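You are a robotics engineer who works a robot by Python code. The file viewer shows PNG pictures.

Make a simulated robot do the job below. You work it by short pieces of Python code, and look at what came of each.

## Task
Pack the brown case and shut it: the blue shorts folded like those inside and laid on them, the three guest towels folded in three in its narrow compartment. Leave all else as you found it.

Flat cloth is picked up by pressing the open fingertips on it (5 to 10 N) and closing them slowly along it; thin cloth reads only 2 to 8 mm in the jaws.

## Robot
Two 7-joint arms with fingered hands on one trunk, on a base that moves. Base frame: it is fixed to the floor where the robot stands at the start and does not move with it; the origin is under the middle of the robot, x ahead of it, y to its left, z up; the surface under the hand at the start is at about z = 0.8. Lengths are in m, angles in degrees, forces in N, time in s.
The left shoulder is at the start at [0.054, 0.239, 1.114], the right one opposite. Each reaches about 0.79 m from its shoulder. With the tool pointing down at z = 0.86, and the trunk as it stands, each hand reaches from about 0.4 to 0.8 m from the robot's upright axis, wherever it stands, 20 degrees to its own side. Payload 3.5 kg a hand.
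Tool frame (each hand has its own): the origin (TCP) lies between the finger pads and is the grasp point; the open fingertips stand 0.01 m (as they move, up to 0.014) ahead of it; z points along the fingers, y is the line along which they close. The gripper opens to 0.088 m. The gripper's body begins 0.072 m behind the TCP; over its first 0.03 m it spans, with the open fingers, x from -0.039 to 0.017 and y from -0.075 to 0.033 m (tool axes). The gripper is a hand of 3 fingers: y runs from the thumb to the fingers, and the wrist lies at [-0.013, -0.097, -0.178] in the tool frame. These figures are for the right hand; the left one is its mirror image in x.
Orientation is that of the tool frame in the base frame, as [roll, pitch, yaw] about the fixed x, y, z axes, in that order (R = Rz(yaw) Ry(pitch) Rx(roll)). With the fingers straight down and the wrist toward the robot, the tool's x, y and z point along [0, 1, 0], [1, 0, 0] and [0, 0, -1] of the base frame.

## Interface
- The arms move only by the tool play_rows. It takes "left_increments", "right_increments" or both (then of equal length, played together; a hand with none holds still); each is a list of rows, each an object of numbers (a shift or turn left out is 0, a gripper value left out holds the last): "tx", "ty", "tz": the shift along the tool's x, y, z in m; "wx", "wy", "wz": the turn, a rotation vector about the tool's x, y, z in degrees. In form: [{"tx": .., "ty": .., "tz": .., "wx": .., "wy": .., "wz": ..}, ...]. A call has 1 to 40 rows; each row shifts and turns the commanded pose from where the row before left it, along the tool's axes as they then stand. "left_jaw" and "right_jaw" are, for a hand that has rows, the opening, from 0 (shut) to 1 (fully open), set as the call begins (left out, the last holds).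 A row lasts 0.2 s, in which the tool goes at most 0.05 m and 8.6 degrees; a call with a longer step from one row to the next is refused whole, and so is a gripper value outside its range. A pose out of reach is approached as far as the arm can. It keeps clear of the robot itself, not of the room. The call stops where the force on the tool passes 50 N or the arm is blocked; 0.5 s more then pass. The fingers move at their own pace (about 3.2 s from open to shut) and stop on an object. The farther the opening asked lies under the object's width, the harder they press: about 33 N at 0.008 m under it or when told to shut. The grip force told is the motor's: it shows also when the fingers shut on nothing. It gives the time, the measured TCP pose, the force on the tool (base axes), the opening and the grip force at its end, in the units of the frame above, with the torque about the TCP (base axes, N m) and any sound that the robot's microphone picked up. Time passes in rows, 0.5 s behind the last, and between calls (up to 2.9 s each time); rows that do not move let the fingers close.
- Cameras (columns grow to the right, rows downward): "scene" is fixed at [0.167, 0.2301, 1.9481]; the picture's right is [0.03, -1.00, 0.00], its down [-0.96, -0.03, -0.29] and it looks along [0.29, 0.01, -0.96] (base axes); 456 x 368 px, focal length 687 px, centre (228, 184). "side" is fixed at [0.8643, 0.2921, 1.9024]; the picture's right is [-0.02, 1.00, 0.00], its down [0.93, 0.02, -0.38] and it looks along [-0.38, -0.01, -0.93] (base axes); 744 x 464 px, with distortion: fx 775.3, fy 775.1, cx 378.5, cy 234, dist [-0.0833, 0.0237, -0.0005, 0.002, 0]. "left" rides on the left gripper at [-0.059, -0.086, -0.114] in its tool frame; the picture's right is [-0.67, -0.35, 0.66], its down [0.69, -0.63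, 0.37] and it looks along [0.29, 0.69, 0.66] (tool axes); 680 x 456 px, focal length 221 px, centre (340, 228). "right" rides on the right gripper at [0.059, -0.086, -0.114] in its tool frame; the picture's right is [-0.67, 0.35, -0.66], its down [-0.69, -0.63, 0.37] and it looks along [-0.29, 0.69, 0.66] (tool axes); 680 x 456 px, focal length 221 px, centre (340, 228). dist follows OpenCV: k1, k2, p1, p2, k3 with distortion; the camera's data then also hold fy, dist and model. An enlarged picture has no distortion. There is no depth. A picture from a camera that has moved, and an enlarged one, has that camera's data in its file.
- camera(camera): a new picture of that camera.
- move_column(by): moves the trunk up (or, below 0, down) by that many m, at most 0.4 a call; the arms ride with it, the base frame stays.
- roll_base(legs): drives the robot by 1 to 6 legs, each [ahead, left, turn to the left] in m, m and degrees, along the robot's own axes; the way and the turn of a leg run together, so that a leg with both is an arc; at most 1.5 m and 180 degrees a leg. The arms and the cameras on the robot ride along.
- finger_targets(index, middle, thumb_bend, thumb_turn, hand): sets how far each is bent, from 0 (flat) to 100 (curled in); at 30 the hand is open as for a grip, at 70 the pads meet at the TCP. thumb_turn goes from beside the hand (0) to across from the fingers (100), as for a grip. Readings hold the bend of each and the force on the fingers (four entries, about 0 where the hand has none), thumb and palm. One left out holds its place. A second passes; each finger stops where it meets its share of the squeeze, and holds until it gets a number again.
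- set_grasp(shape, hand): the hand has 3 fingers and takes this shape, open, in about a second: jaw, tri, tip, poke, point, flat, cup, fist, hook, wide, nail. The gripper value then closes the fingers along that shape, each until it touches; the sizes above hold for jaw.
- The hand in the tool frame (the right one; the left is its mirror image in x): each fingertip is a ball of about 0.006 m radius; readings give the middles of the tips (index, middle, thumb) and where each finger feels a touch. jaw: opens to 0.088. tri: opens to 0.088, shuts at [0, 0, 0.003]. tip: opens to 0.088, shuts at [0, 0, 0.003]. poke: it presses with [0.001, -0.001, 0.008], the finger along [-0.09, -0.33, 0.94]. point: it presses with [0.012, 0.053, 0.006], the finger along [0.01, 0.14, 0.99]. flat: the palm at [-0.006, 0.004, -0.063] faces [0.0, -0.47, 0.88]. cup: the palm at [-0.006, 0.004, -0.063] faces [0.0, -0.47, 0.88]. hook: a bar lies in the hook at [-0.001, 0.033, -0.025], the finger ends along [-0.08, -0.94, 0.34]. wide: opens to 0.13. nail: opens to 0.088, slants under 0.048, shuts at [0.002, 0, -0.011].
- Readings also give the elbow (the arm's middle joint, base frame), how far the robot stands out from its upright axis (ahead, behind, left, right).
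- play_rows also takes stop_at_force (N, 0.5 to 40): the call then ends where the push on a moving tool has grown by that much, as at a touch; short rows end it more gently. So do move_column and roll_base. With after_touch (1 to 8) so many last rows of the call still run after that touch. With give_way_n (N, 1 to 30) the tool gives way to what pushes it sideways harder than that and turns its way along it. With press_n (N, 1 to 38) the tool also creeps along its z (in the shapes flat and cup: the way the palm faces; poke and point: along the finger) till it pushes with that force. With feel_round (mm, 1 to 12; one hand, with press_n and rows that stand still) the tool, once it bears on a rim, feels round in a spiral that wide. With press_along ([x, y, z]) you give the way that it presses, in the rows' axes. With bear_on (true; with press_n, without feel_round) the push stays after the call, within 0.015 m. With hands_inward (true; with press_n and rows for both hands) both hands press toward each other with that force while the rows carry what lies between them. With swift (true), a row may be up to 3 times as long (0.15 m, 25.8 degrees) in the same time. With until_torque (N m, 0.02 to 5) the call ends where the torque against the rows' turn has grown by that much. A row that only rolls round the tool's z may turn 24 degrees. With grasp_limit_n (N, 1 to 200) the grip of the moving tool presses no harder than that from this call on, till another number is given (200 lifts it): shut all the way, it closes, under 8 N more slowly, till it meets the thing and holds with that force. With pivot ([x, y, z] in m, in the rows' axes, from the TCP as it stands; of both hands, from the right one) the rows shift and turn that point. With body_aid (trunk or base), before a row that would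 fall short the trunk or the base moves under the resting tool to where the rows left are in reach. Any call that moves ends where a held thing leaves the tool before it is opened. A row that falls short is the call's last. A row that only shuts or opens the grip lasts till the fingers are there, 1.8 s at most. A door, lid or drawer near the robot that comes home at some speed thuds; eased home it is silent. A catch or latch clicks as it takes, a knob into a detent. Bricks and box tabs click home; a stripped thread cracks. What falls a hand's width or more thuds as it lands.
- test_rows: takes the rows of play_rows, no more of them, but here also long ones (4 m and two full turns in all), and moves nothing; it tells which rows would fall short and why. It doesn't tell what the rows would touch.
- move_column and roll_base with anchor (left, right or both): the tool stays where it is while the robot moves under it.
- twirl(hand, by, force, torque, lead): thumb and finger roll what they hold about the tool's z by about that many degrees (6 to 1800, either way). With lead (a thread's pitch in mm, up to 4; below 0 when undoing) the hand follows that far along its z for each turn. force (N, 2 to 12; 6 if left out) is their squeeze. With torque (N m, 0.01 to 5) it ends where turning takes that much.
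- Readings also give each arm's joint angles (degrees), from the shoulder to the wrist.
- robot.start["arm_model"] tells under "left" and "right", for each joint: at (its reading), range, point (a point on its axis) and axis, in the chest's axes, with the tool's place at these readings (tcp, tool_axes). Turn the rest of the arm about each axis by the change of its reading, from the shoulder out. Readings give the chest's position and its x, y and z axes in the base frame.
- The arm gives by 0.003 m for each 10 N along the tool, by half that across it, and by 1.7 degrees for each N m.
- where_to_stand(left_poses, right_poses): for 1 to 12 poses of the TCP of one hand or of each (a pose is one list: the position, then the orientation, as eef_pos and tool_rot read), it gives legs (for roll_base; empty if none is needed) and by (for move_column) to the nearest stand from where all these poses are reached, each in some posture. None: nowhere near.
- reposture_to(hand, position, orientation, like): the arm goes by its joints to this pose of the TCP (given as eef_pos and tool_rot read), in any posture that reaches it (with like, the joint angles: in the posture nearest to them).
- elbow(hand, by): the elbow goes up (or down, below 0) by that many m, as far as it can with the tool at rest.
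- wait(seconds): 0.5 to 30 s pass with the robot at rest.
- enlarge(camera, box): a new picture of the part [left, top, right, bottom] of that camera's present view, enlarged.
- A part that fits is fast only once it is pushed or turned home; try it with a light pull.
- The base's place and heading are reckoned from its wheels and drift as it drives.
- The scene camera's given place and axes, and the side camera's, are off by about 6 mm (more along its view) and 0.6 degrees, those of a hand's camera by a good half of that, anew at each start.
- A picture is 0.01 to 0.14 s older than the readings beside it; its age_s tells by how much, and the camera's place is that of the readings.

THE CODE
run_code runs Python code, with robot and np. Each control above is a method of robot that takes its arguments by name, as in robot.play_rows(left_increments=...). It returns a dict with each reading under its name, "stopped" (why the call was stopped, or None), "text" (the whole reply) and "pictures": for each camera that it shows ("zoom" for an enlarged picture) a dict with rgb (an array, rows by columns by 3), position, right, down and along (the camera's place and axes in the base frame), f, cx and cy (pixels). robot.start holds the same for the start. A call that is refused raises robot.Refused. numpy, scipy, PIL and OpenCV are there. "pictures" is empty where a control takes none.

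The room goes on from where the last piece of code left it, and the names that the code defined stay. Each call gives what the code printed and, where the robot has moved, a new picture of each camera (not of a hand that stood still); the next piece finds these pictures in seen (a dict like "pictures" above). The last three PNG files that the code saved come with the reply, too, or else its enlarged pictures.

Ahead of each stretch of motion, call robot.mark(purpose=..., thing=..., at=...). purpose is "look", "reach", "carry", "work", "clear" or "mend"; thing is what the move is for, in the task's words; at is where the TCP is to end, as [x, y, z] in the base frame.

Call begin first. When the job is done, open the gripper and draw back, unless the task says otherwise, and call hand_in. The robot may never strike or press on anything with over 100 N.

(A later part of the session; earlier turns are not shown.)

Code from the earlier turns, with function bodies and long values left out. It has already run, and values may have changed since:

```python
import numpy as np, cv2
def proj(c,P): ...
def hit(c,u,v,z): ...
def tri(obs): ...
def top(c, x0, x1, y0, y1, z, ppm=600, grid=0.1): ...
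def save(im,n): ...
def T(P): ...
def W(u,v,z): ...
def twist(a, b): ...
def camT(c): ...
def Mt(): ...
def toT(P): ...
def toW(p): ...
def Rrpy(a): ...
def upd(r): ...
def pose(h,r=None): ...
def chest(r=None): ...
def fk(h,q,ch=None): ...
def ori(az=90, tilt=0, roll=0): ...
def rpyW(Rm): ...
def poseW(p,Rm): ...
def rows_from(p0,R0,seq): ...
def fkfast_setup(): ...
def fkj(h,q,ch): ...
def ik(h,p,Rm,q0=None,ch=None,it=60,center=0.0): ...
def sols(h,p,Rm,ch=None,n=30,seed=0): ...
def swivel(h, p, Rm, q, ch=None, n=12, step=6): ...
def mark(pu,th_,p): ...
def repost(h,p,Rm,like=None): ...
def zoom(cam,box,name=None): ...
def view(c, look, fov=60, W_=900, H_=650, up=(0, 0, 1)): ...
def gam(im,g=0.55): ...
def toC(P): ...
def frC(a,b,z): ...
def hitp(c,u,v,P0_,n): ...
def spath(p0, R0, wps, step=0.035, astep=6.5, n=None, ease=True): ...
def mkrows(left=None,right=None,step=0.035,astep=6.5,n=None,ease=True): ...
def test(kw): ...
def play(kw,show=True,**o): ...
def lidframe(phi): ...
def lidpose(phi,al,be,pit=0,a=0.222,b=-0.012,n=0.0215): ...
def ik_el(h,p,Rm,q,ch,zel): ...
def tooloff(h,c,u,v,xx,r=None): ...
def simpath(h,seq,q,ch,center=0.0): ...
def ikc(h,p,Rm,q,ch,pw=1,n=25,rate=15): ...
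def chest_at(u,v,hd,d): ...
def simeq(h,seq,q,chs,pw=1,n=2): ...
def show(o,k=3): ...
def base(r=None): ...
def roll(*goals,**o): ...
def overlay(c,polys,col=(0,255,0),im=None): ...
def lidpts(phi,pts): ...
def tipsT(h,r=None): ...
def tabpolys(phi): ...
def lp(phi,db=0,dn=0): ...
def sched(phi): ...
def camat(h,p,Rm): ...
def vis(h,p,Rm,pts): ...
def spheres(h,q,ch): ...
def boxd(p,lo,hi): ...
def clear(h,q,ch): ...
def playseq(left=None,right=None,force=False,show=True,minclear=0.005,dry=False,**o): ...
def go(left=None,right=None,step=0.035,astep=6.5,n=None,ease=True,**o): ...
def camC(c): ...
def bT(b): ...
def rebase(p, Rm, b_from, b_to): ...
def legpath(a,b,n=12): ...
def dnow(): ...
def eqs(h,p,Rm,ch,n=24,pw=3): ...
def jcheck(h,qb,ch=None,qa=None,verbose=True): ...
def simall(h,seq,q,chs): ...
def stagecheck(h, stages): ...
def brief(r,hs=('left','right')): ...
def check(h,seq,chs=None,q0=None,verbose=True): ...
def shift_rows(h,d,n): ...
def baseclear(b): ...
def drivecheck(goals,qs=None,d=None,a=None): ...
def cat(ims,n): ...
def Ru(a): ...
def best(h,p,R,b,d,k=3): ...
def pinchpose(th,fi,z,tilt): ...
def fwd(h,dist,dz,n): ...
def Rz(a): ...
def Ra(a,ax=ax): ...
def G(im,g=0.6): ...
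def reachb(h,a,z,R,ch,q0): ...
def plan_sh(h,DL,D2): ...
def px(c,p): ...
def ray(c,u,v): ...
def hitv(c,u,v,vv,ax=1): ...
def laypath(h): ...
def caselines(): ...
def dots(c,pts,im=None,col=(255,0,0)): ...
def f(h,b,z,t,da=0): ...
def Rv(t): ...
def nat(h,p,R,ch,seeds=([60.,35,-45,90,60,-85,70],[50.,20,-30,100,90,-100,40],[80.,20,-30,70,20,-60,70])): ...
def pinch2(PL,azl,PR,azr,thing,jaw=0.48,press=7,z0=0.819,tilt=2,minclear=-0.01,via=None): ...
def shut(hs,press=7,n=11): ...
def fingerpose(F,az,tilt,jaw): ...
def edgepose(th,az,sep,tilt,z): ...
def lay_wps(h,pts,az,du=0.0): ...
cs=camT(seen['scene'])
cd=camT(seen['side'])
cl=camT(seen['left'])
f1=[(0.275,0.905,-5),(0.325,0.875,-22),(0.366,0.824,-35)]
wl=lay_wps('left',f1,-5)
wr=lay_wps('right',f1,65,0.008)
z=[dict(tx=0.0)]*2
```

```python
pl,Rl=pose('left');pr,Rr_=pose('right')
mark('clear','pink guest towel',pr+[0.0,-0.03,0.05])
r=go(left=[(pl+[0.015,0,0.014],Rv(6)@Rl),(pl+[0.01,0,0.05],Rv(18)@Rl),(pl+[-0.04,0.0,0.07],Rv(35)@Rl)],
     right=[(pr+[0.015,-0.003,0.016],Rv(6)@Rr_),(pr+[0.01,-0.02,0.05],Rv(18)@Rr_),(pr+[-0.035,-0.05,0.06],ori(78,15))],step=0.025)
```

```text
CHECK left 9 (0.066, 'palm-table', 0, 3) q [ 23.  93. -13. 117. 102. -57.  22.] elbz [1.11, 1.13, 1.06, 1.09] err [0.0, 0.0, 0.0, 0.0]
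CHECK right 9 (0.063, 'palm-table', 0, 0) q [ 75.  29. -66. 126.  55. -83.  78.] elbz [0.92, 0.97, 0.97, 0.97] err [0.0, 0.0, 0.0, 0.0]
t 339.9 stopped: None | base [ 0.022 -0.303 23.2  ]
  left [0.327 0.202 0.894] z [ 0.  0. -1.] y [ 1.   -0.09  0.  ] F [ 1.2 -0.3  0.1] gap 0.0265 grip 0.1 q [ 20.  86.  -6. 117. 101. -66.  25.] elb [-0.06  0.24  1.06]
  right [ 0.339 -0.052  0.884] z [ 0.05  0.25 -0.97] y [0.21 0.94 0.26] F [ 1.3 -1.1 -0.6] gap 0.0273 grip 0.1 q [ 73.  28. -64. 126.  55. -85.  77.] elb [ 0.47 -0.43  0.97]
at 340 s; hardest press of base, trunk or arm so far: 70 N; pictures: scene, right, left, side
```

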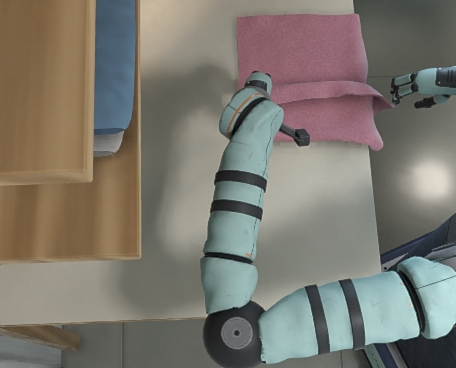

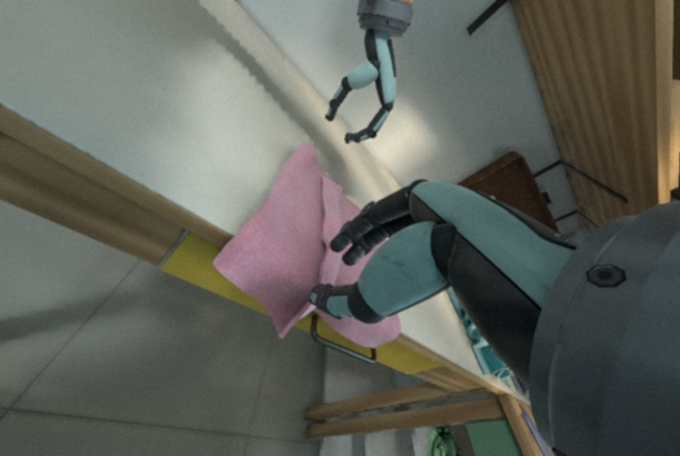

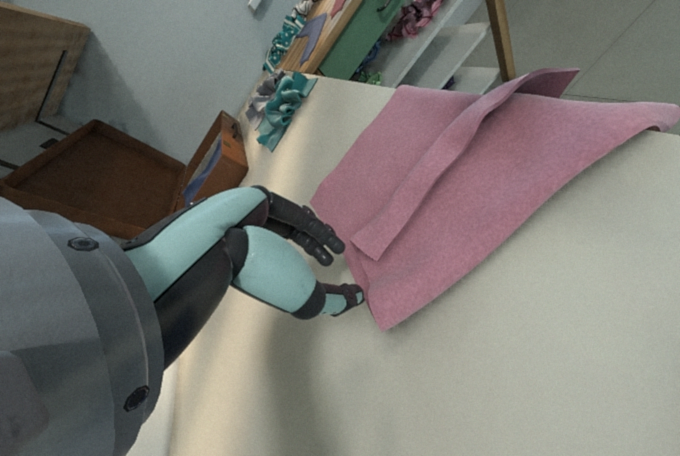

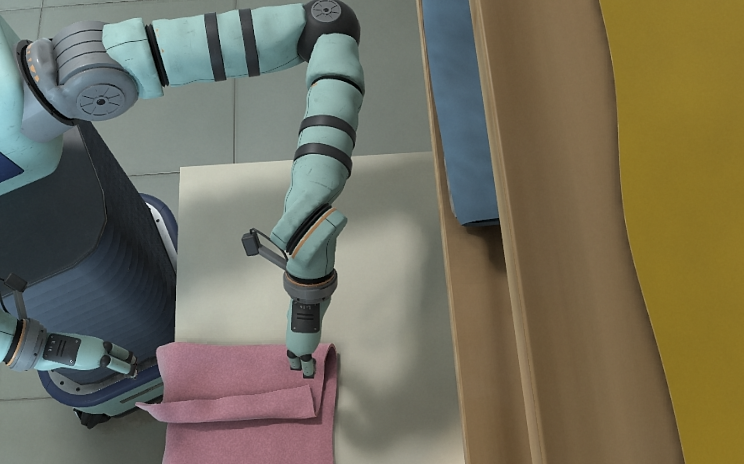

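```python
cs=camT(seen['scene']);cd=camT(seen['side']);cl=camT(seen['left']);cr=camT(seen['right'])
cat([top(c,0.22,0.58,-0.08,0.28,0.809,ppm=1150,grid=0.05) for c in (cs,cd,cl,cr)],'t.png')
for az,tilt in ((90,75),(80,70),(90,55)):
    R0_=ori(az,tilt)
    w=[((0.295,-0.06,0.81),R0_),((0.295,-0.012,0.807),R0_),((0.33,-0.012,0.89),Rv(-35)@R0_),((0.41,-0.012,0.94),Rv(-75)@R0_),((0.44,-0.012,0.91),Rv(-90)@R0_),((0.525,-0.012,0.835),Rv(-125)@R0_)]
    print(az,tilt,(Rv(-90)@R0_)[:,1].round(2))
    for k in (2,4,6): stagecheck('right',[('rows',w[:k])])
```

```text
90 75 [0.97 0.26 0.  ]
[13] CHECK right 13 (0.057, 'palm-table', 12, 3) q [ 15.   4. -44.  94. -45.  31.  37.] elbz [0.79, 0.78, 0.78, 0.78] err [0.0, 0.0, 0.0, 0.0]
[26] CHECK right 26 (0.057, 'palm-table', 12, 3) q [ 28.   6. -35. 114.  13. -30.  92.] elbz [0.79, 0.79, 0.8, 0.79] err [0.0, 0.0, 0.0, 0.0]
[35] CHECK right 35 (0.057, 'palm-table', 13, 3) q [ 35.  10. -26.  89.  52. -33. 107.] elbz [0.81, 0.81, 0.83, 0.81] err [0.0, 0.0, 0.0, 0.0]
80 70 [ 0.94  0.34 -0.06]
[12] CHECK right 12 (0.057, 'palm-table', 11, 0) q [  4.  -4. -40. 100. -68.  24.  50.] elbz [0.78, 0.78, 0.8, 0.78] err [0.0, 0.0, 0.0, 0.0]
[25] CHECK right 25 (0.057, 'palm-table', 11, 0) q [ 36.  13. -38. 118.  21. -48. 102.] elbz [0.8, 0.8, 0.84, 0.81] err [0.0, 0.0, 0.0, 0.0]
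[34] CHECK right 34 (0.057, 'palm-table', 12, 0) q [ 44.  19. -33.  86.  70. -37. 102.] elbz [0.85, 0.83, 0.9, 0.84] err [0.0, 0.0, 0.0, 0.0]
90 55 [0.82 0.57 0.  ]
[9] CHECK right 9 (0.057, 'palm-table', 8, 0) q [ 35.  21. -63. 109. -24. -13.  57.] elbz [0.8, 0.81, 0.82, 0.81] err [0.0, 0.0, 0.0, 0.0]
[23] CHECK right 23 (0.057, 'palm-table', 9, 0) q [ 49.  29. -47. 108.  41. -18.  90.] elbz [0.85, 0.85, 0.89, 0.87] err [0.0, 0.0, 0.0, 0.0]
[32] CHECK right 32 (0.05, 'palm-table', 31, 0) q [ 74.  33. -90.  72.  54.  35. 126.] elbz [0.94, 0.97, 0.94, 0.96] err [0.0, 0.0, 0.0, 0.0]
at 340 s; hardest press of base, trunk or arm so far: 70 N; pictures: t.png
```

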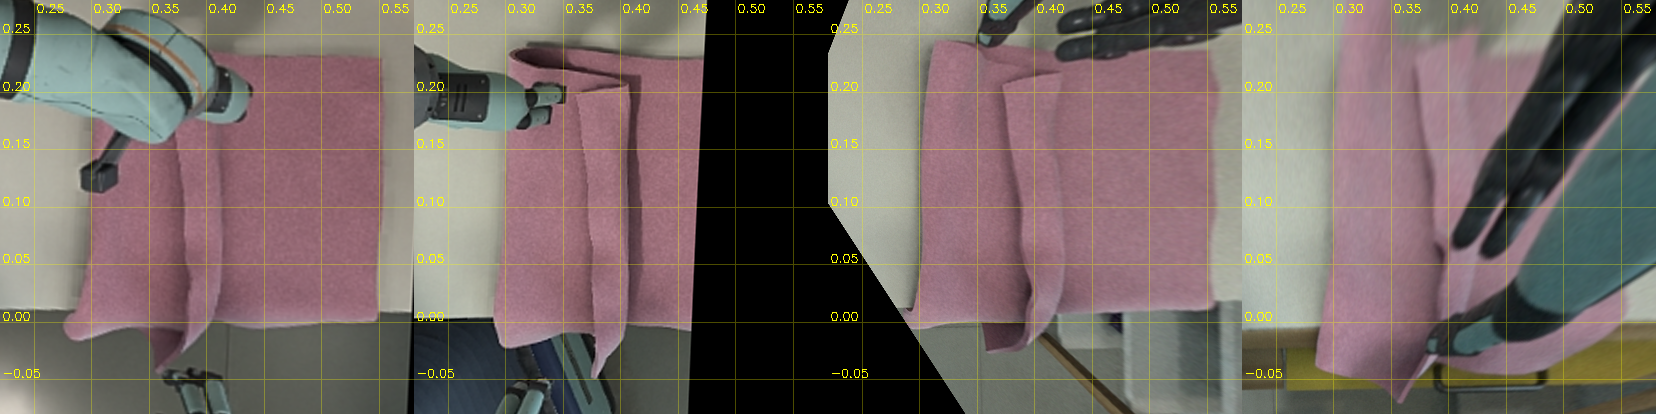

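```python
for az in (25,35,150,165):
    R0_=ori(az,0)
    w=[((0.32,0.025,0.86),R0_),((0.32,0.025,0.815),R0_),((0.35,0.025,0.89),Rv(0)@R0_),((0.41,0.025,0.945),Rv(-10)@R0_),((0.44,0.025,0.91),Rv(-15)@R0_),((0.53,0.025,0.835),Rv(-30)@R0_)]
    print(az)
    for k in (2,4,6): stagecheck('right',[('rows',w[:k])])
R0_=ori(0,0)
w=[((0.32,0.19,0.86),R0_),((0.32,0.19,0.815),R0_),((0.35,0.19,0.89),Rv(0)@R0_),((0.41,0.19,0.945),Rv(-10)@R0_),((0.44,0.19,0.91),Rv(-15)@R0_),((0.53,0.19,0.835),Rv(-30)@R0_)]
for k in (2,4,6): stagecheck('left',[('rows',w[:k])])
zd=zoom('side',[130,320,360,464],'zd.png');zl=zoom('left',[300,50,680,350],'zl.png')
```

```text
25
[12] CHECK right 12 (0.054, 'palm-table', 11, 3) q [  85.   -3.  -74.   87.   75. -127.  142.] elbz [0.87, 1.06, 0.95, 0.98] err [0.0, 0.0, 0.0, 0.0]
[17] CHECK right 17 (0.055, 'palm-table', 10, 0) q [ 100.   11.  -60.   83.   96. -119.  126.] elbz [0.95, 1.15, 1.01, 1.08] err [0.0, 0.0, 0.0, 0.0]
[23] CHECK right 23 (0.058, 'palm-table', 11, 3) q [ 91.   6. -51.  40.  90. -93.  78.] elbz [0.99, 1.03, 1.01, 1.03] err [0.0, 0.0, 0.0, 0.0]
35
[10] CHECK right 10 (0.054, 'palm-table', 9, 3) q [  83.   -0.  -73.   91.   69. -119.  129.] elbz [0.86, 1.03, 0.95, 0.97] err [0.0, 0.0, 0.0, 0.0]
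[15] CHECK right 15 (0.055, 'palm-table', 8, 3) q [  96.   12.  -57.   86.   91. -114.  113.] elbz [0.94, 1.13, 1.01, 1.06] err [0.0, 0.0, 0.0, 0.0]
[21] CHECK right 21 (0.054, 'palm-table', 9, 0) q [ 88.   7. -49.  44.  91. -90.  67.] elbz [0.98, 1.02, 1.0, 1.02] err [0.0, 0.0, 0.0, 0.0]
150
[15] CHECK right 15 (0.054, 'palm-table', 14, 1) q [ 84.   5. -63.  67. 119. -85. -32.] elbz [0.95, 0.97, 1.0, 0.99] err [0.0, 0.0, 0.0, 0.0]
[20] CHECK right 20 (0.058, 'palm-table', 13, 3) q [  97.    5.  -47.   42.  144. -111.  -33.] elbz [1.04, 1.05, 1.08, 1.06] err [0.0, 0.0, 0.0, 0.0]
[26] CHECK right 26 (0.062, 'palm-table', 25, 2) q [  93.   -1.  -23.    4.  137. -127.  -52.] elbz [1.04, 1.04, 1.03, 1.04] err [0.072, 0.071, 0.093, 0.083]
165
[18] CHECK right 18 (0.054, 'palm-table', 17, 1) q [ 86.  -1. -60.  56. 128. -98. -44.] elbz [0.96, 0.98, 1.01, 0.99] err [0.0, 0.0, 0.0, 0.0]
[23] CHECK right 23 (0.059, 'palm-table', 15, 0) q [ 108.   -7.  -42.   11.  153. -132.  -48.] elbz [1.1, 1.1, 1.1, 1.1] err [0.001, 0.001, 0.001, 0.001]
[28] CHECK right 28 (0.065, 'palm-table', 16, 3) q [  93.    0.  -50.    8.  162. -136.  -58.] elbz [1.04, 1.01, 1.02, 1.03] err [0.087, 0.087, 0.11, 0.105]
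[3] CHECK left 3 (0.054, 'palm-table', 2, 3) q [ 16.  78. -12. 119.  81. -61.  32.] elbz [1.07, 1.03, 1.01, 1.01] err [0.0, 0.0, 0.0, 0.0]
[9] CHECK left 9 (0.06, 'palm-table', 2, 3) q [ 63.  74. -33. 101. 108. -94.  44.] elbz [1.08, 1.09, 1.06, 1.06] err [0.0, 0.0, 0.0, 0.0]
[14] CHECK left 14 (0.058, 'palm-table', 3, 3) q [  84.   35.  -48.   36.  100. -102.   23.] elbz [1.01, 1.04, 1.04, 1.04] err [0.0, 0.0, 0.0, 0.0]
at 341 s; hardest press of base, trunk or arm so far: 70 N; pictures: zd.png, zl.png
```

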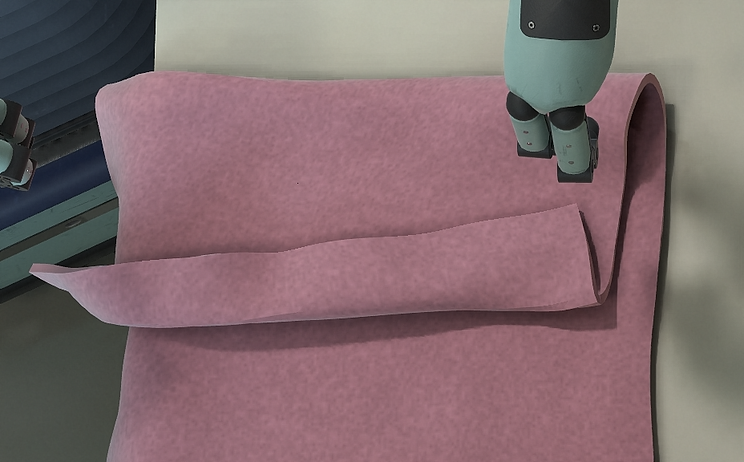

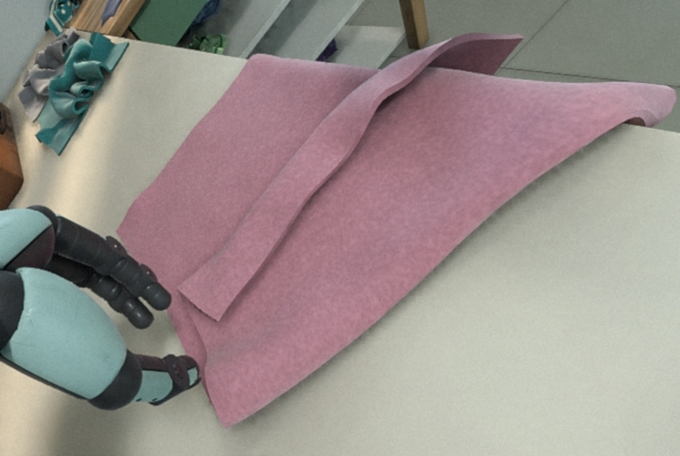

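```python
def edge_down(spec,thing,z=0.822,press=7,via=None,minclear=0.0):
    kw={}
    for h,(th,az,sep,tilt) in spec.items():
        P_,R_,J_=edgepose(th,az,sep,tilt,z)
        kw[h]=((via or {}).get(h,[]))+[(P_+[0,0,0.03],R_),(P_,R_)];kw[h+'_jaw']=float(J_)
    mark('reach',thing,P_)
    go(step=0.03,minclear=minclear,**kw)
    hs=list(spec)
    r=play({h+'_increments':[dict(tz=0.002)]*2+[dict(tx=0.0)]*5 for h in hs},press_n=press)
    print([np.round(tipsT(h),3).tolist() for h in hs]);return hs
hs=edge_down({'left':((0.283,0.205),-2,0.068,4.5),'right':((0.277,0.018),22,0.074,4.5)},'pink guest towel',via={'right':[((0.32,0.0,0.88),ori(45,8))]})
```

```text
CHECK left 12 (0.059, 'palm-table', 11, 3) q [  9.  78.  -6. 118.  84. -53.  22.] elbz [1.09, 1.06, 1.0, 1.01] err [0.0, 0.0, 0.0, 0.0]
CHECK right 12 (0.059, 'palm-table', 11, 3) q [  80.   -9.  -71.   85.   71. -136.  147.] elbz [0.88, 1.08, 0.94, 0.96] err [0.0, 0.0, 0.0, 0.0]
t 343.3 stopped: None | base [ 0.022 -0.303 23.2  ]
  left [0.316 0.203 0.822] z [ 0.07 -0.01 -1.  ] y [ 1.   -0.04  0.07] F [-0.  -0.1 -1.1] gap 0.0552 grip 0.1 q [  9.  77.  -4. 118.  84. -56.  23.] elb [-0.08  0.23  1.01]
  right [0.311 0.031 0.821] z [ 0.08  0.02 -1.  ] y [0.92 0.38 0.08] F [1.2 1.2 2.8] gap 0.0603 grip 0.1 q [  96.   -4.  -82.   87.   82. -125.  154.] elb [ 0.39 -0.25  1.03]
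t 345.1 stopped: None | base [ 0.022 -0.303 23.2  ]
  left [0.317 0.203 0.812] z [ 0.08 -0.01 -1.  ] y [ 1.   -0.04  0.08] F [ 0.7 -0.2  9.1] gap 0.0552 grip 0.0 q [  9.  76.  -6. 117.  83. -55.  22.] elb [-0.08  0.23  1.  ]
  right [0.311 0.031 0.814] z [ 0.08  0.02 -1.  ] y [0.92 0.38 0.08] F [1.5 0.2 3.7] gap 0.0603 grip 0.0 q [  95.   -5.  -82.   86.   81. -123.  153.] elb [ 0.39 -0.25  1.02]
[[[0.35, 0.197, 0.812], [0.351, 0.211, 0.812], [0.284, 0.204, 0.806]], [[0.343, 0.05, 0.814], [0.349, 0.037, 0.814], [0.277, 0.017, 0.809]]]
at 345 s; hardest press of base, trunk or arm so far: 70 N; pictures: scene, right, left, side
```

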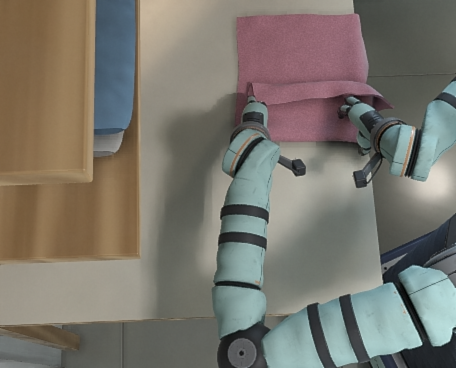

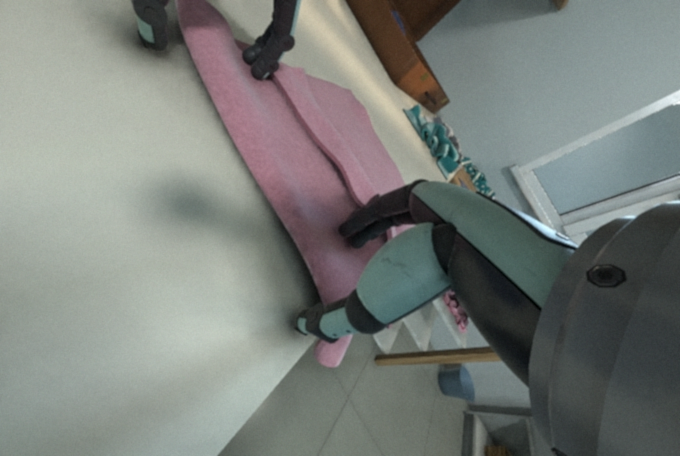

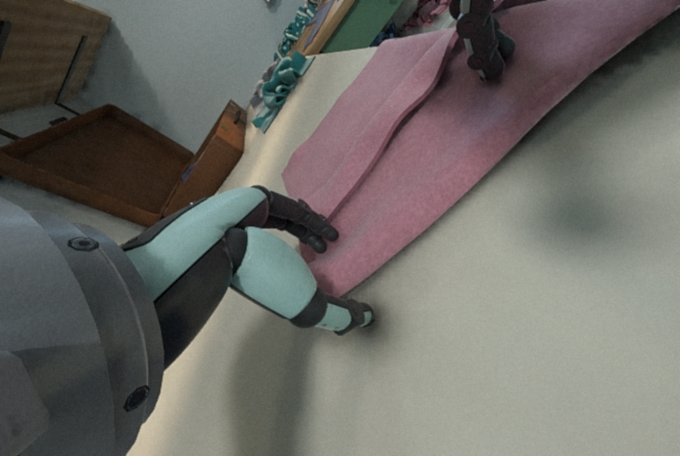

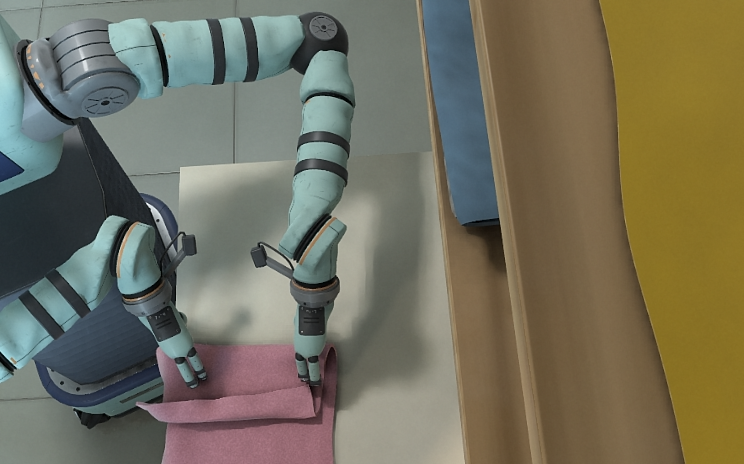

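```python
mark('work','pink guest towel',pose('right')[0])
r=play({'right_increments':[dict(tz=0.001)]*2},press_n=8)
rows=[dict(ty=0.0014,tz=0.0003,wx=-0.3)]*8+[dict(tx=0.0)]*3
r=play({'left_increments':rows,'right_increments':rows},press_n=8,left_jaw=0.0,right_jaw=0.0)
print(tipsT('left'),tipsT('right'))
pl,Rl=pose('left');pr,Rr_=pose('right')
r=go(left=[(pl+[0.0,0,0.02],Rl),(pl+[0.012,0,0.06],Rl)],right=[(pr+[0.0,0,0.02],Rr_),(pr+[0.012,-0.003,0.06],ori(26,6))],step=0.02)
```

```text
t 345.8 stopped: None | base [ 0.022 -0.303 23.2  ]
  right [0.311 0.031 0.812] z [ 0.08  0.03 -1.  ] y [0.92 0.38 0.08] F [1.4 0.4 7.8] gap 0.0603 grip 0.0 q [  94.   -5.  -83.   86.   80. -123.  152.] elb [ 0.39 -0.25  1.02]
t 348.5 stopped: None | base [ 0.022 -0.303 23.2  ]
  left [0.33  0.202 0.813] z [ 0.13 -0.01 -0.99] y [ 0.99 -0.03  0.13] F [7.1 0.2 8.9] gap 0.0262 grip 22.5 q [ 10.  74.  -6. 117.  81. -54.  22.] elb [-0.08  0.23  0.99]
  right [0.324 0.036 0.814] z [ 0.12  0.04 -0.99] y [0.92 0.38 0.13] F [1.8 3.  8.4] gap 0.0176 grip 0.1 q [  95.   -5.  -83.   85.   78. -123.  152.] elb [ 0.39 -0.25  1.02]
[array([0.343, 0.196, 0.81 ]), array([0.344, 0.21 , 0.812]), array([0.299, 0.202, 0.807])] [array([0.334, 0.046, 0.811]), array([0.341, 0.033, 0.81 ]), array([0.305, 0.029, 0.808])]
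CHECK left 4 (0.061, 'palm-table', 0, 3) q [ 16.  81.  -5. 118.  89. -57.  26.] elbz [1.09, 1.05, 1.02, 1.03] err [0.0, 0.0, 0.0, 0.0]
CHECK right 4 (0.061, 'palm-table', 0, 0) q [ 101.    1.  -78.   90.   84. -122.  146.] elbz [0.89, 1.11, 1.05, 1.06] err [0.0, 0.0, 0.0, 0.0]
t 350.0 stopped: None | base [ 0.022 -0.303 23.2  ]
  left [0.341 0.202 0.87 ] z [ 0.12 -0.01 -0.99] y [ 0.99 -0.03  0.12] F [ 1.3 -1.2 -0.4] gap 0.0 grip 25.2 q [ 16.  80.  -4. 118.  89. -58.  26.] elb [-0.06  0.24  1.03]
  right [0.335 0.033 0.871] z [ 0.09  0.04 -1.  ] y [0.89 0.44 0.1 ] F [ 0.6  0.6 -2.1] gap 0.0025 grip 4.8 q [ 105.    2.  -82.   91.   86. -117.  148.] elb [ 0.41 -0.26  1.08]
at 350 s; hardest press of base, trunk or arm so far: 70 N; pictures: scene, right, left, side
```

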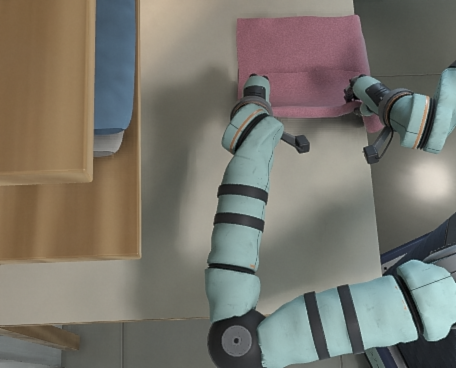

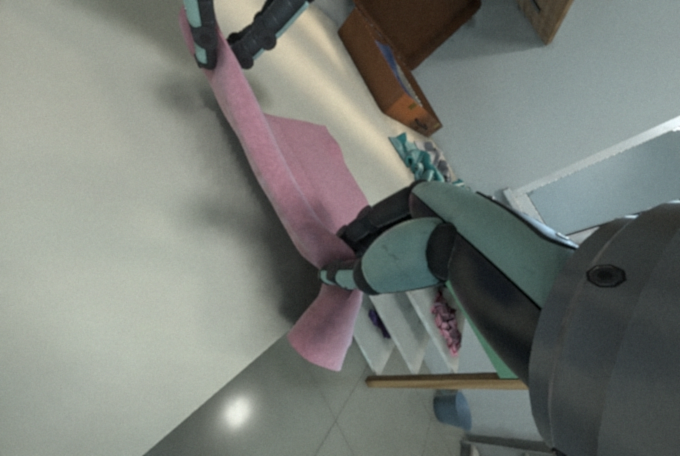

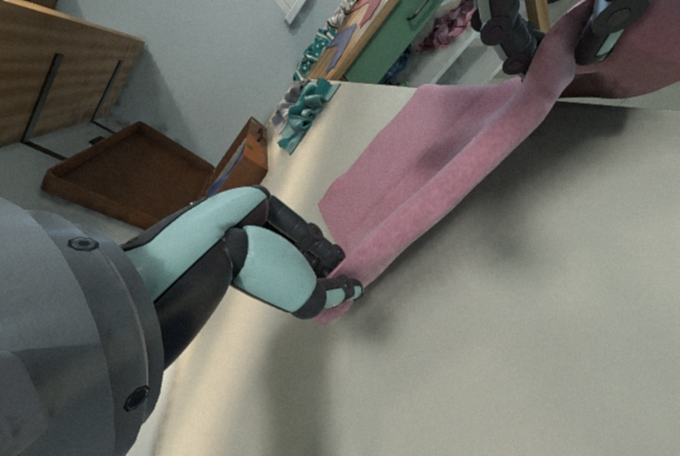

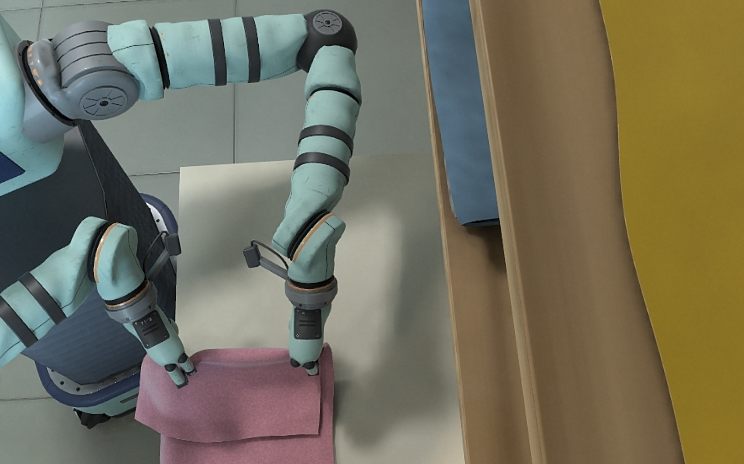

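```python
rr=robot.camera(camera='right');print({k:v for k,v in rr.items() if 'finger' in k})
cs=camT(seen['scene']);cd=camT(seen['side']);cl=camT(seen['left']);cr=camT(seen['right'])
zr=zoom('right',[270,190,420,380],'zr.png');zl=zoom('left',[290,210,420,340],'zl.png')
cat([zl['rgb'],zr['rgb']],'a.png')
cat([top(c,0.22,0.58,-0.08,0.28,0.809,ppm=1500,grid=0.05) for c in (cs,cd)],'t.png')
```

```text
{}
at 352 s; hardest press of base, trunk or arm so far: 70 N; pictures: zl.png, a.png, t.png
```

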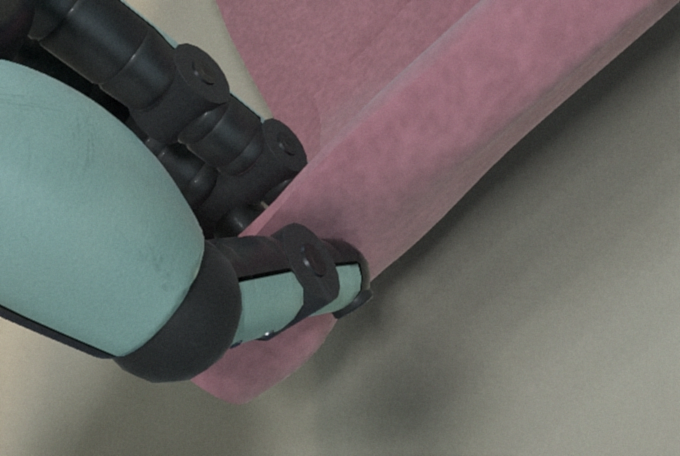

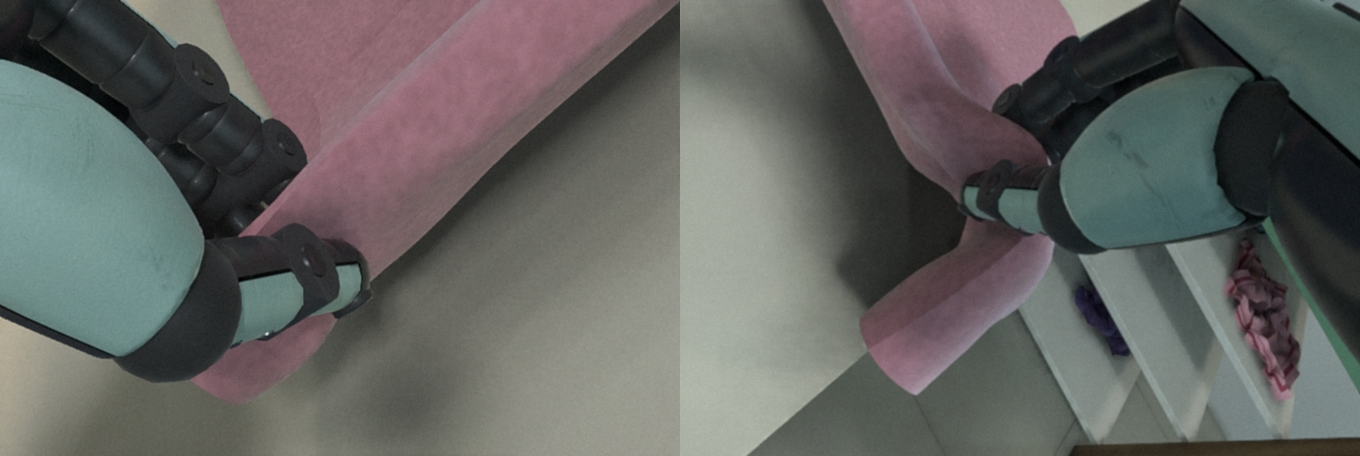

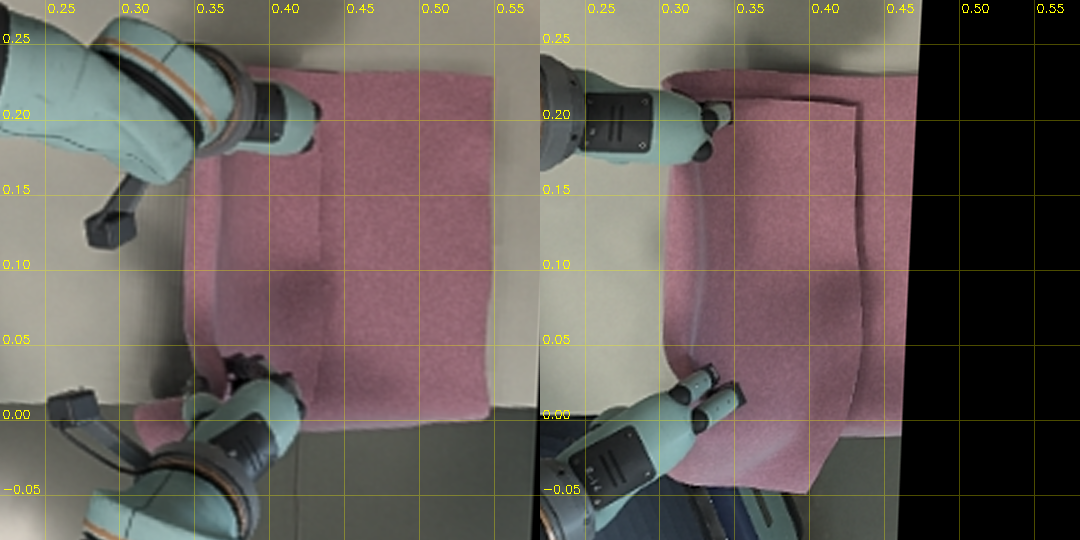

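```python
pl,Rl=pose('left');pr,Rr_=pose('right')
f2=[(0.385,0.912,0),(0.425,0.932,-5),(0.455,0.908,-12),(0.50,0.873,-20),(0.548,0.834,-26)]
wl=[(np.array([u,0.204,z]),Rv(t)@ori(-2,0)) for u,z,t in f2]
wr=[(np.array([u-0.002,0.033,z]),Rv(t)@ori(24,0)) for u,z,t in f2]
mark('work','pink guest towel',wr[-1][0])
r=go(left=wl,right=wr,step=0.02)
```

```text
CHECK left 16 (0.073, 'palm-table', 15, 0) q [ 87.  31. -44.  23.  96. -95.  10.] elbz [1.04, 1.05, 1.05, 1.05] err [0.0, 0.0, 0.0, 0.0]
CHECK right 16 (0.071, 'palm-table', 15, 3) q [ 95.   4. -60.  33.  93. -86.  75.] elbz [1.01, 1.03, 1.04, 1.04] err [0.0, 0.0, 0.0, 0.0]
t 356.0 stopped: None | base [ 0.022 -0.303 23.2  ]
  left [0.55  0.204 0.834] z [-0.44  0.   -0.9 ] y [ 0.9  -0.04 -0.44] F [ 2.3 -1.2 -1. ] gap 0.0 grip 24.9 q [ 86.  33. -44.  27.  96. -96.  12.] elb [0.27 0.12 1.05]
  right [0.546 0.033 0.834] z [-0.43  0.   -0.9 ] y [ 0.82  0.4  -0.4 ] F [-1.   0.1  0.3] gap 0.0021 grip 24.9 q [ 94.   5. -59.  37.  92. -88.  77.] elb [ 0.43 -0.28  1.04]
at 356 s; hardest press of base, trunk or arm so far: 70 N; pictures: scene, right, left, side
```

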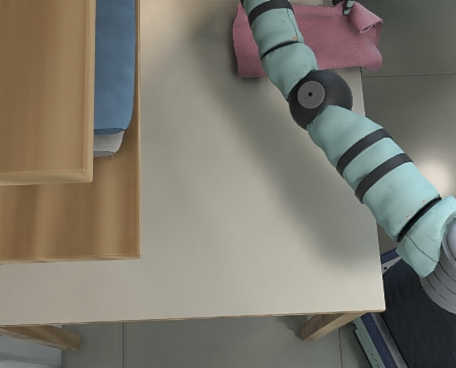

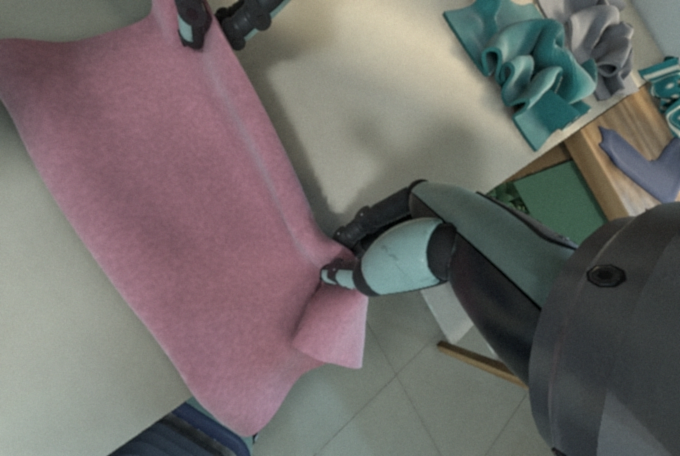

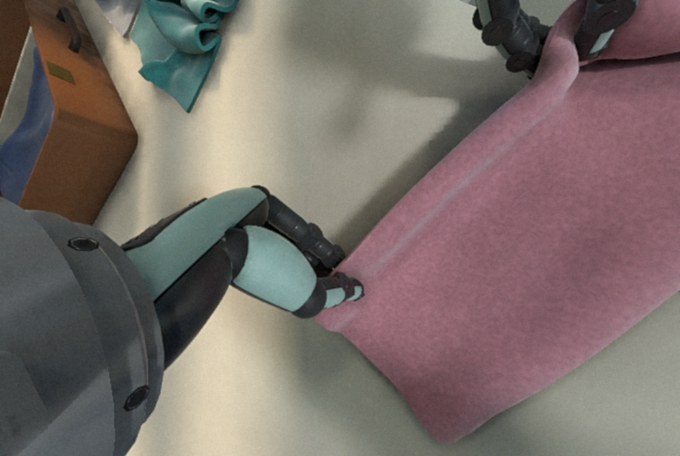

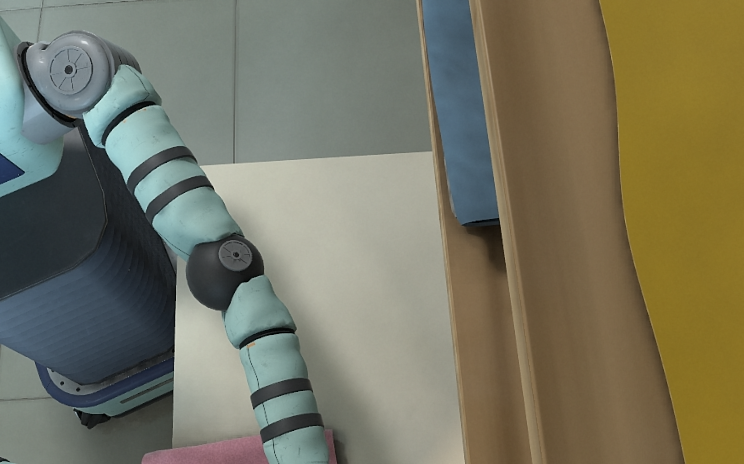

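```python
mark('clear','pink guest towel',pose('right')[0]+[0.02,0,0.07])
z=[dict(tx=0.0)]*2
r=play(dict(left_increments=z,right_increments=z),left_jaw=0.32,right_jaw=0.32)
pl,Rl=pose('left');pr,Rr_=pose('right')
r=go(left=[(pl+[0.018,0,0.012],Rv(10)@Rl),(pl+[0.026,0,0.04],Rv(22)@Rl),(pl+[0.0,0.0,0.09],Rv(35)@Rl)],
     right=[(pr+[0.018,0,0.012],Rv(10)@Rr_),(pr+[0.026,0,0.04],Rv(22)@Rr_),(pr+[0.01,-0.02,0.085],ori(45,10))],step=0.02)
```

```text
t 357.5 stopped: None | base [ 0.022 -0.303 23.2  ]
  left [0.55  0.205 0.834] z [-0.44  0.   -0.9 ] y [ 0.9  -0.04 -0.44] F [ 0.8 -1.3 -1. ] gap 0.0286 grip 0.1 q [ 86.  32. -44.  26.  96. -96.  12.] elb [0.27 0.12 1.05]
  right [0.546 0.033 0.833] z [-0.44 -0.   -0.9 ] y [ 0.82  0.41 -0.4 ] F [-0.4 -1.6 -0.3] gap 0.0279 grip 0.1 q [ 94.   5. -59.  37.  92. -88.  77.] elb [ 0.43 -0.28  1.04]
CHECK left 9 (0.077, 'palm-table', 0, 0) q [ 65.  55. -31.  79.  87. -72.  22.] elbz [1.0, 0.99, 1.02, 1.01] err [0.0, 0.0, 0.0, 0.0]
CHECK right 9 (0.075, 'palm-table', 0, 3) q [ 91.  25. -64.  83.  64. -81.  82.] elbz [0.92, 1.03, 1.06, 1.05] err [0.0, 0.0, 0.0, 0.0]
t 360.5 stopped: None | base [ 0.022 -0.303 23.2  ]
  left [0.547 0.203 0.925] z [ 0.16  0.   -0.99] y [ 0.99 -0.04  0.16] F [ 2.5 -0.9 -0.7] gap 0.0286 grip 0.1 q [ 66.  57. -33.  82.  87. -71.  24.] elb [0.14 0.22 1.02]
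  right [0.556 0.012 0.919] z [ 0.12  0.12 -0.99] y [0.7  0.69 0.17] F [ 0.9 -0.6 -0.8] gap 0.0275 grip 0.0 q [ 94.  27. -67.  84.  66. -79.  84.] elb [ 0.49 -0.38  1.06]
at 361 s; hardest press of base, trunk or arm so far: 70 N; pictures: scene, right, left, side
```

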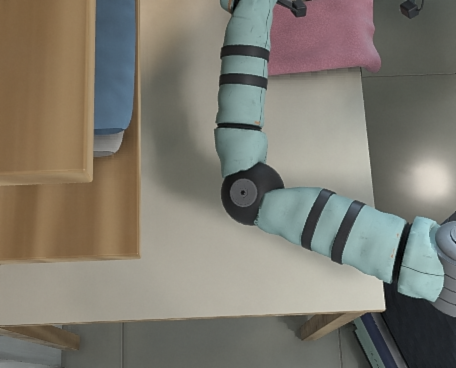

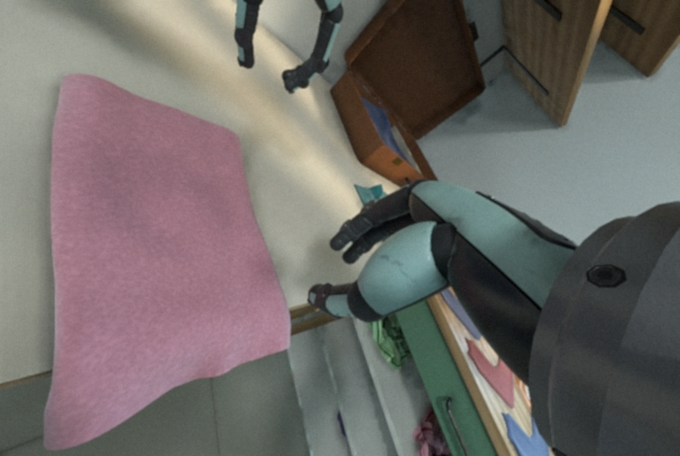

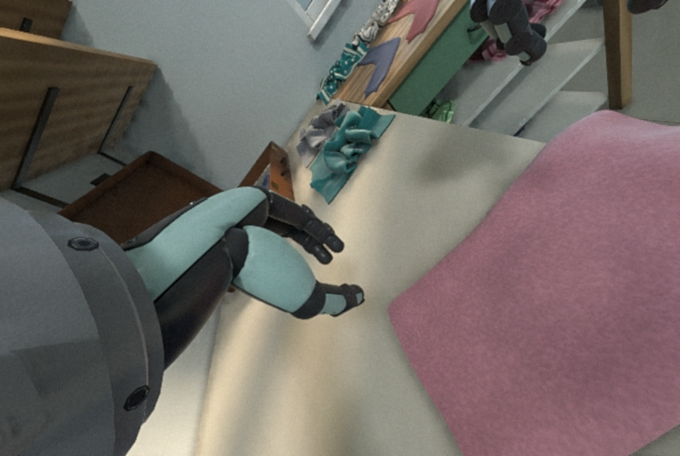

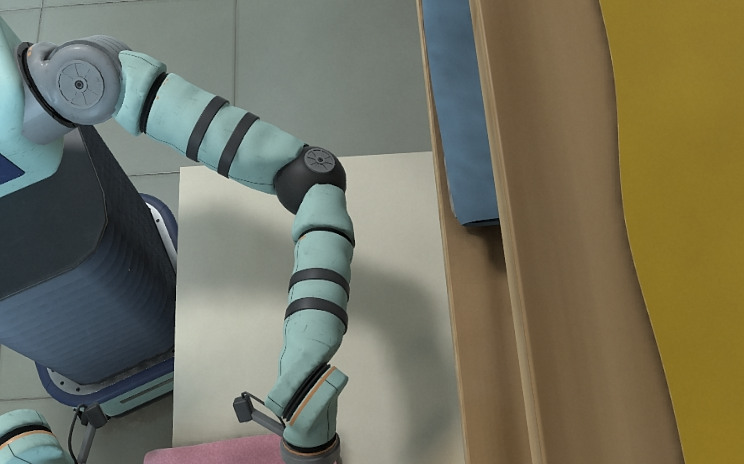

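```python
cs=camT(seen['scene']);cd=camT(seen['side']);cl=camT(seen['left']);cr=camT(seen['right'])
cat([top(c,0.36,0.66,-0.08,0.28,0.813,ppm=1400,grid=0.05) for c in (cs,cl,cr)],'t.png')
pr_=np.array([0.505,-0.075,0.79])
stagecheck('right',[('rows',[((0.53,-0.05,0.88),ori(65,35)),(pr_,ori(88,76))])])
stagecheck('right',[('rows',[((0.53,-0.05,0.88),ori(65,35)),(pr_,ori(88,76))]),('rows',[((0.505,-0.009,0.795),ori(88,76))]),('rows',[((0.505,-0.009,0.81),ori(88,76)),((0.505,0.02,0.95),ori(88,68)),((0.52,0.02,1.16),ori(80,60))])])
```

```text
[14] CHECK right 14 (0.119, 'palm-table', 10, 0) q [ 34.  19. -33.  70. -30.  54.  33.] elbz [0.84, 0.84, 0.81, 0.82] err [0.0, 0.0, 0.0, 0.0]
[14, 17, 30] CHECK right 30 (0.054, 'palm-table', 16, 3) q [ 96.  46. -60. 100.  20. -21.  81.] elbz [1.02, 1.05, 1.14, 1.11] err [0.0, 0.0, 0.0, 0.0]
at 361 s; hardest press of base, trunk or arm so far: 70 N; pictures: t.png
```

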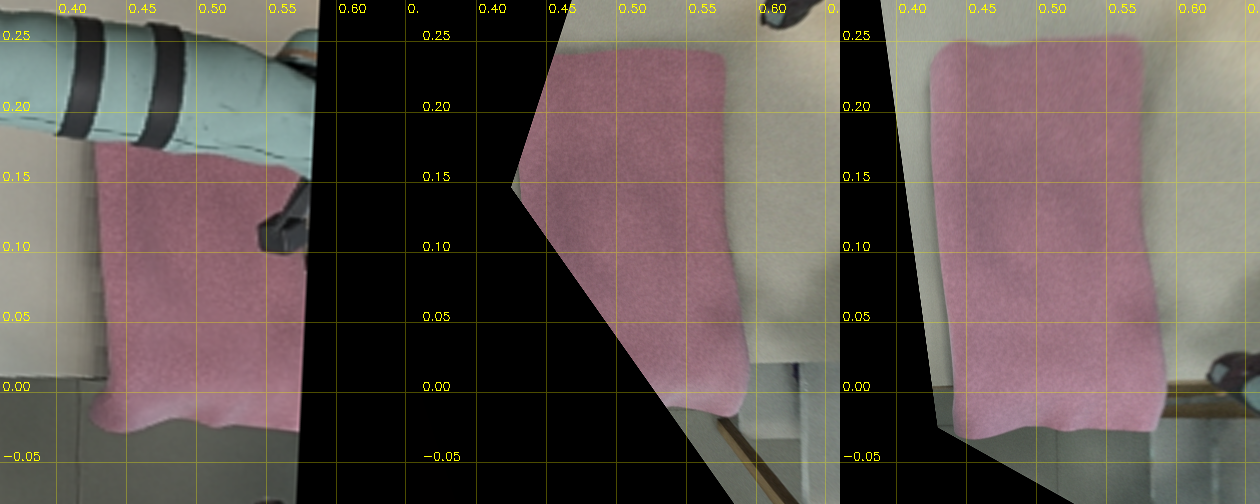

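```python
mark('reach','pink guest towel',pr_)
r=go(right=[((0.53,-0.055,0.875),ori(65,35)),(pr_,ori(88,76))],right_jaw=0.9,astep=7.5)
zr=zoom('right',[120,120,480,420],'zr.png')
```

```text
CHECK right 13 (0.119, 'palm-table', 9, 0) q [ 34.  18. -32.  71. -32.  54.  34.] elbz [0.84, 0.84, 0.81, 0.81] err [0.0, 0.0, 0.0, 0.0]
t 364.3 stopped: None | base [ 0.022 -0.303 23.2  ]
  right [ 0.506 -0.074  0.789] z [ 0.03  0.97 -0.24] y [0.01 0.24 0.97] F [ 1.7 -1.5  2.7] gap 0.0802 grip 0.0 q [ 33.  17. -30.  70. -35.  55.  35.] elb [ 0.34 -0.49  0.81]
at 364 s; hardest press of base, trunk or arm so far: 70 N; pictures: scene, right, side, zr.png
```

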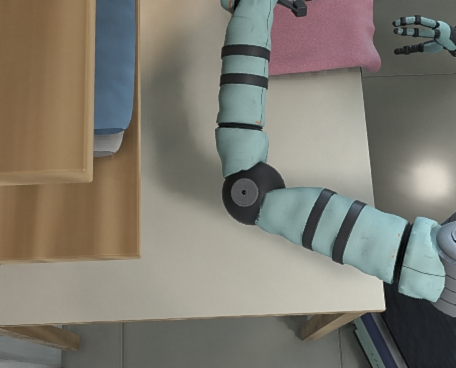

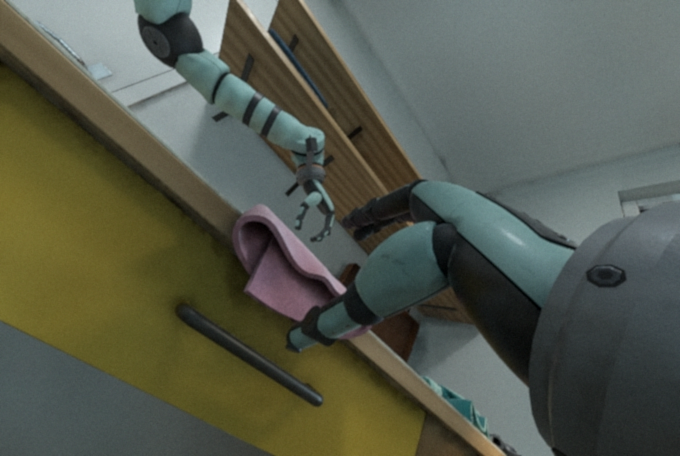

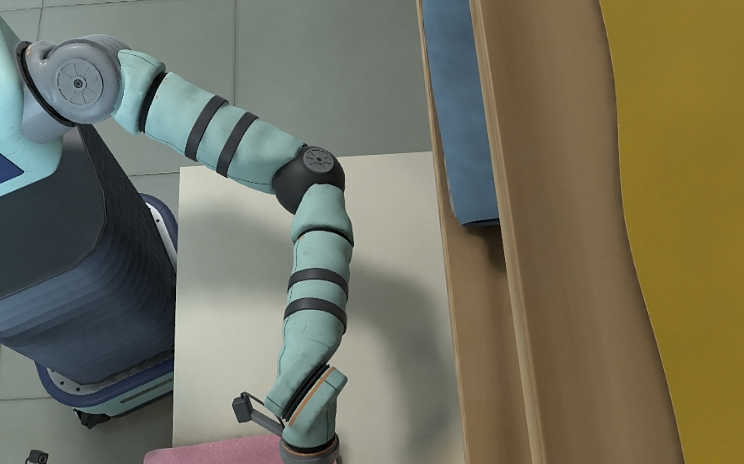

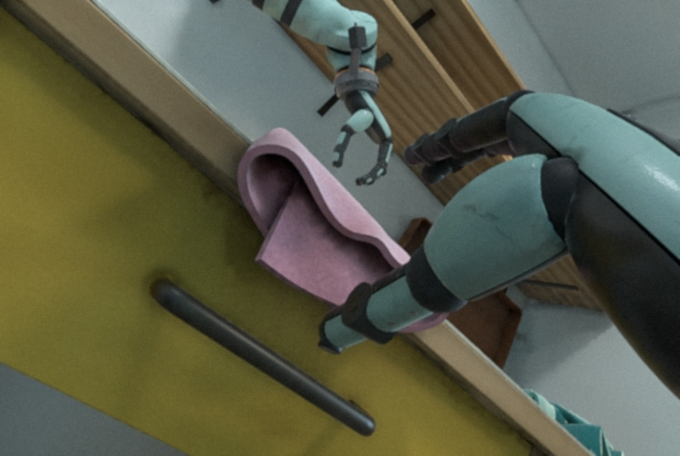

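```python
cr=camT(seen['right']);cs=camT(seen['scene'])
print(cr['position'])
for vv in (-0.005,-0.015,-0.025,-0.035):
    print(vv,'flap corner',hitv(zr,257,260,vv),'flap mid',hitv(zr,338,305,vv),'top edge',hitv(zr,340,232,vv),'loop low',hitv(zr,250,215,vv))
print('handle',hitv(zr,165,293,-0.012),hitv(zr,367,425,-0.012))
print('table edge top',[hitv(zr,*p,0.0) for p in [(100,15),(235,130),(470,335),(600,440)]],'bottom',[hitv(zr,*p,0.0) for p in [(60,45),(215,175),(430,345)]])
v_,_=view(zr,(0.5,0,0.78),fov=70),None
save(v_ if isinstance(v_,np.ndarray) else v_[0] if isinstance(v_,tuple) else v_['rgb'],'t.png')
print(tipsT('right'),[hit(cs,*p).round(3) for p in [(394,23,0.835),(393,31,0.835),(396,51,0.745)]])
```

```text
[ 0.445 -0.203  0.732]
-0.005 flap corner [ 0.485 -0.005  0.751] flap mid [ 0.54  -0.005  0.759] top edge [ 0.514 -0.005  0.793] loop low [ 0.466 -0.005  0.767]
-0.015 flap corner [ 0.483 -0.015  0.75 ] flap mid [ 0.535 -0.015  0.758] top edge [ 0.51  -0.015  0.79 ] loop low [ 0.465 -0.015  0.765]
-0.025 flap corner [ 0.481 -0.025  0.75 ] flap mid [ 0.53  -0.025  0.756] top edge [ 0.507 -0.025  0.787] loop low [ 0.464 -0.025  0.763]
-0.035 flap corner [ 0.479 -0.035  0.749] flap mid [ 0.526 -0.035  0.755] top edge [ 0.503 -0.035  0.783] loop low [ 0.463 -0.035  0.762]
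handle [ 0.462 -0.012  0.718] [ 0.593 -0.012  0.718]
table edge top [array([0.348, 0.   , 0.795]), array([0.428, 0.   , 0.798]), array([0.652, 0.   , 0.802]), array([0.861, 0.   , 0.811])] bottom [array([0.352, 0.   , 0.773]), array([0.439, 0.   , 0.772]), array([0.62 , 0.   , 0.777])]
[array([ 0.501, -0.059,  0.832]), array([ 0.515, -0.06 ,  0.833]), array([ 0.505, -0.083,  0.743])] [array([ 0.511, -0.055,  0.835]), array([ 0.495, -0.052,  0.835]), array([ 0.501, -0.079,  0.745])]
at 364 s; hardest press of base, trunk or arm so far: 70 N; pictures: t.png
```

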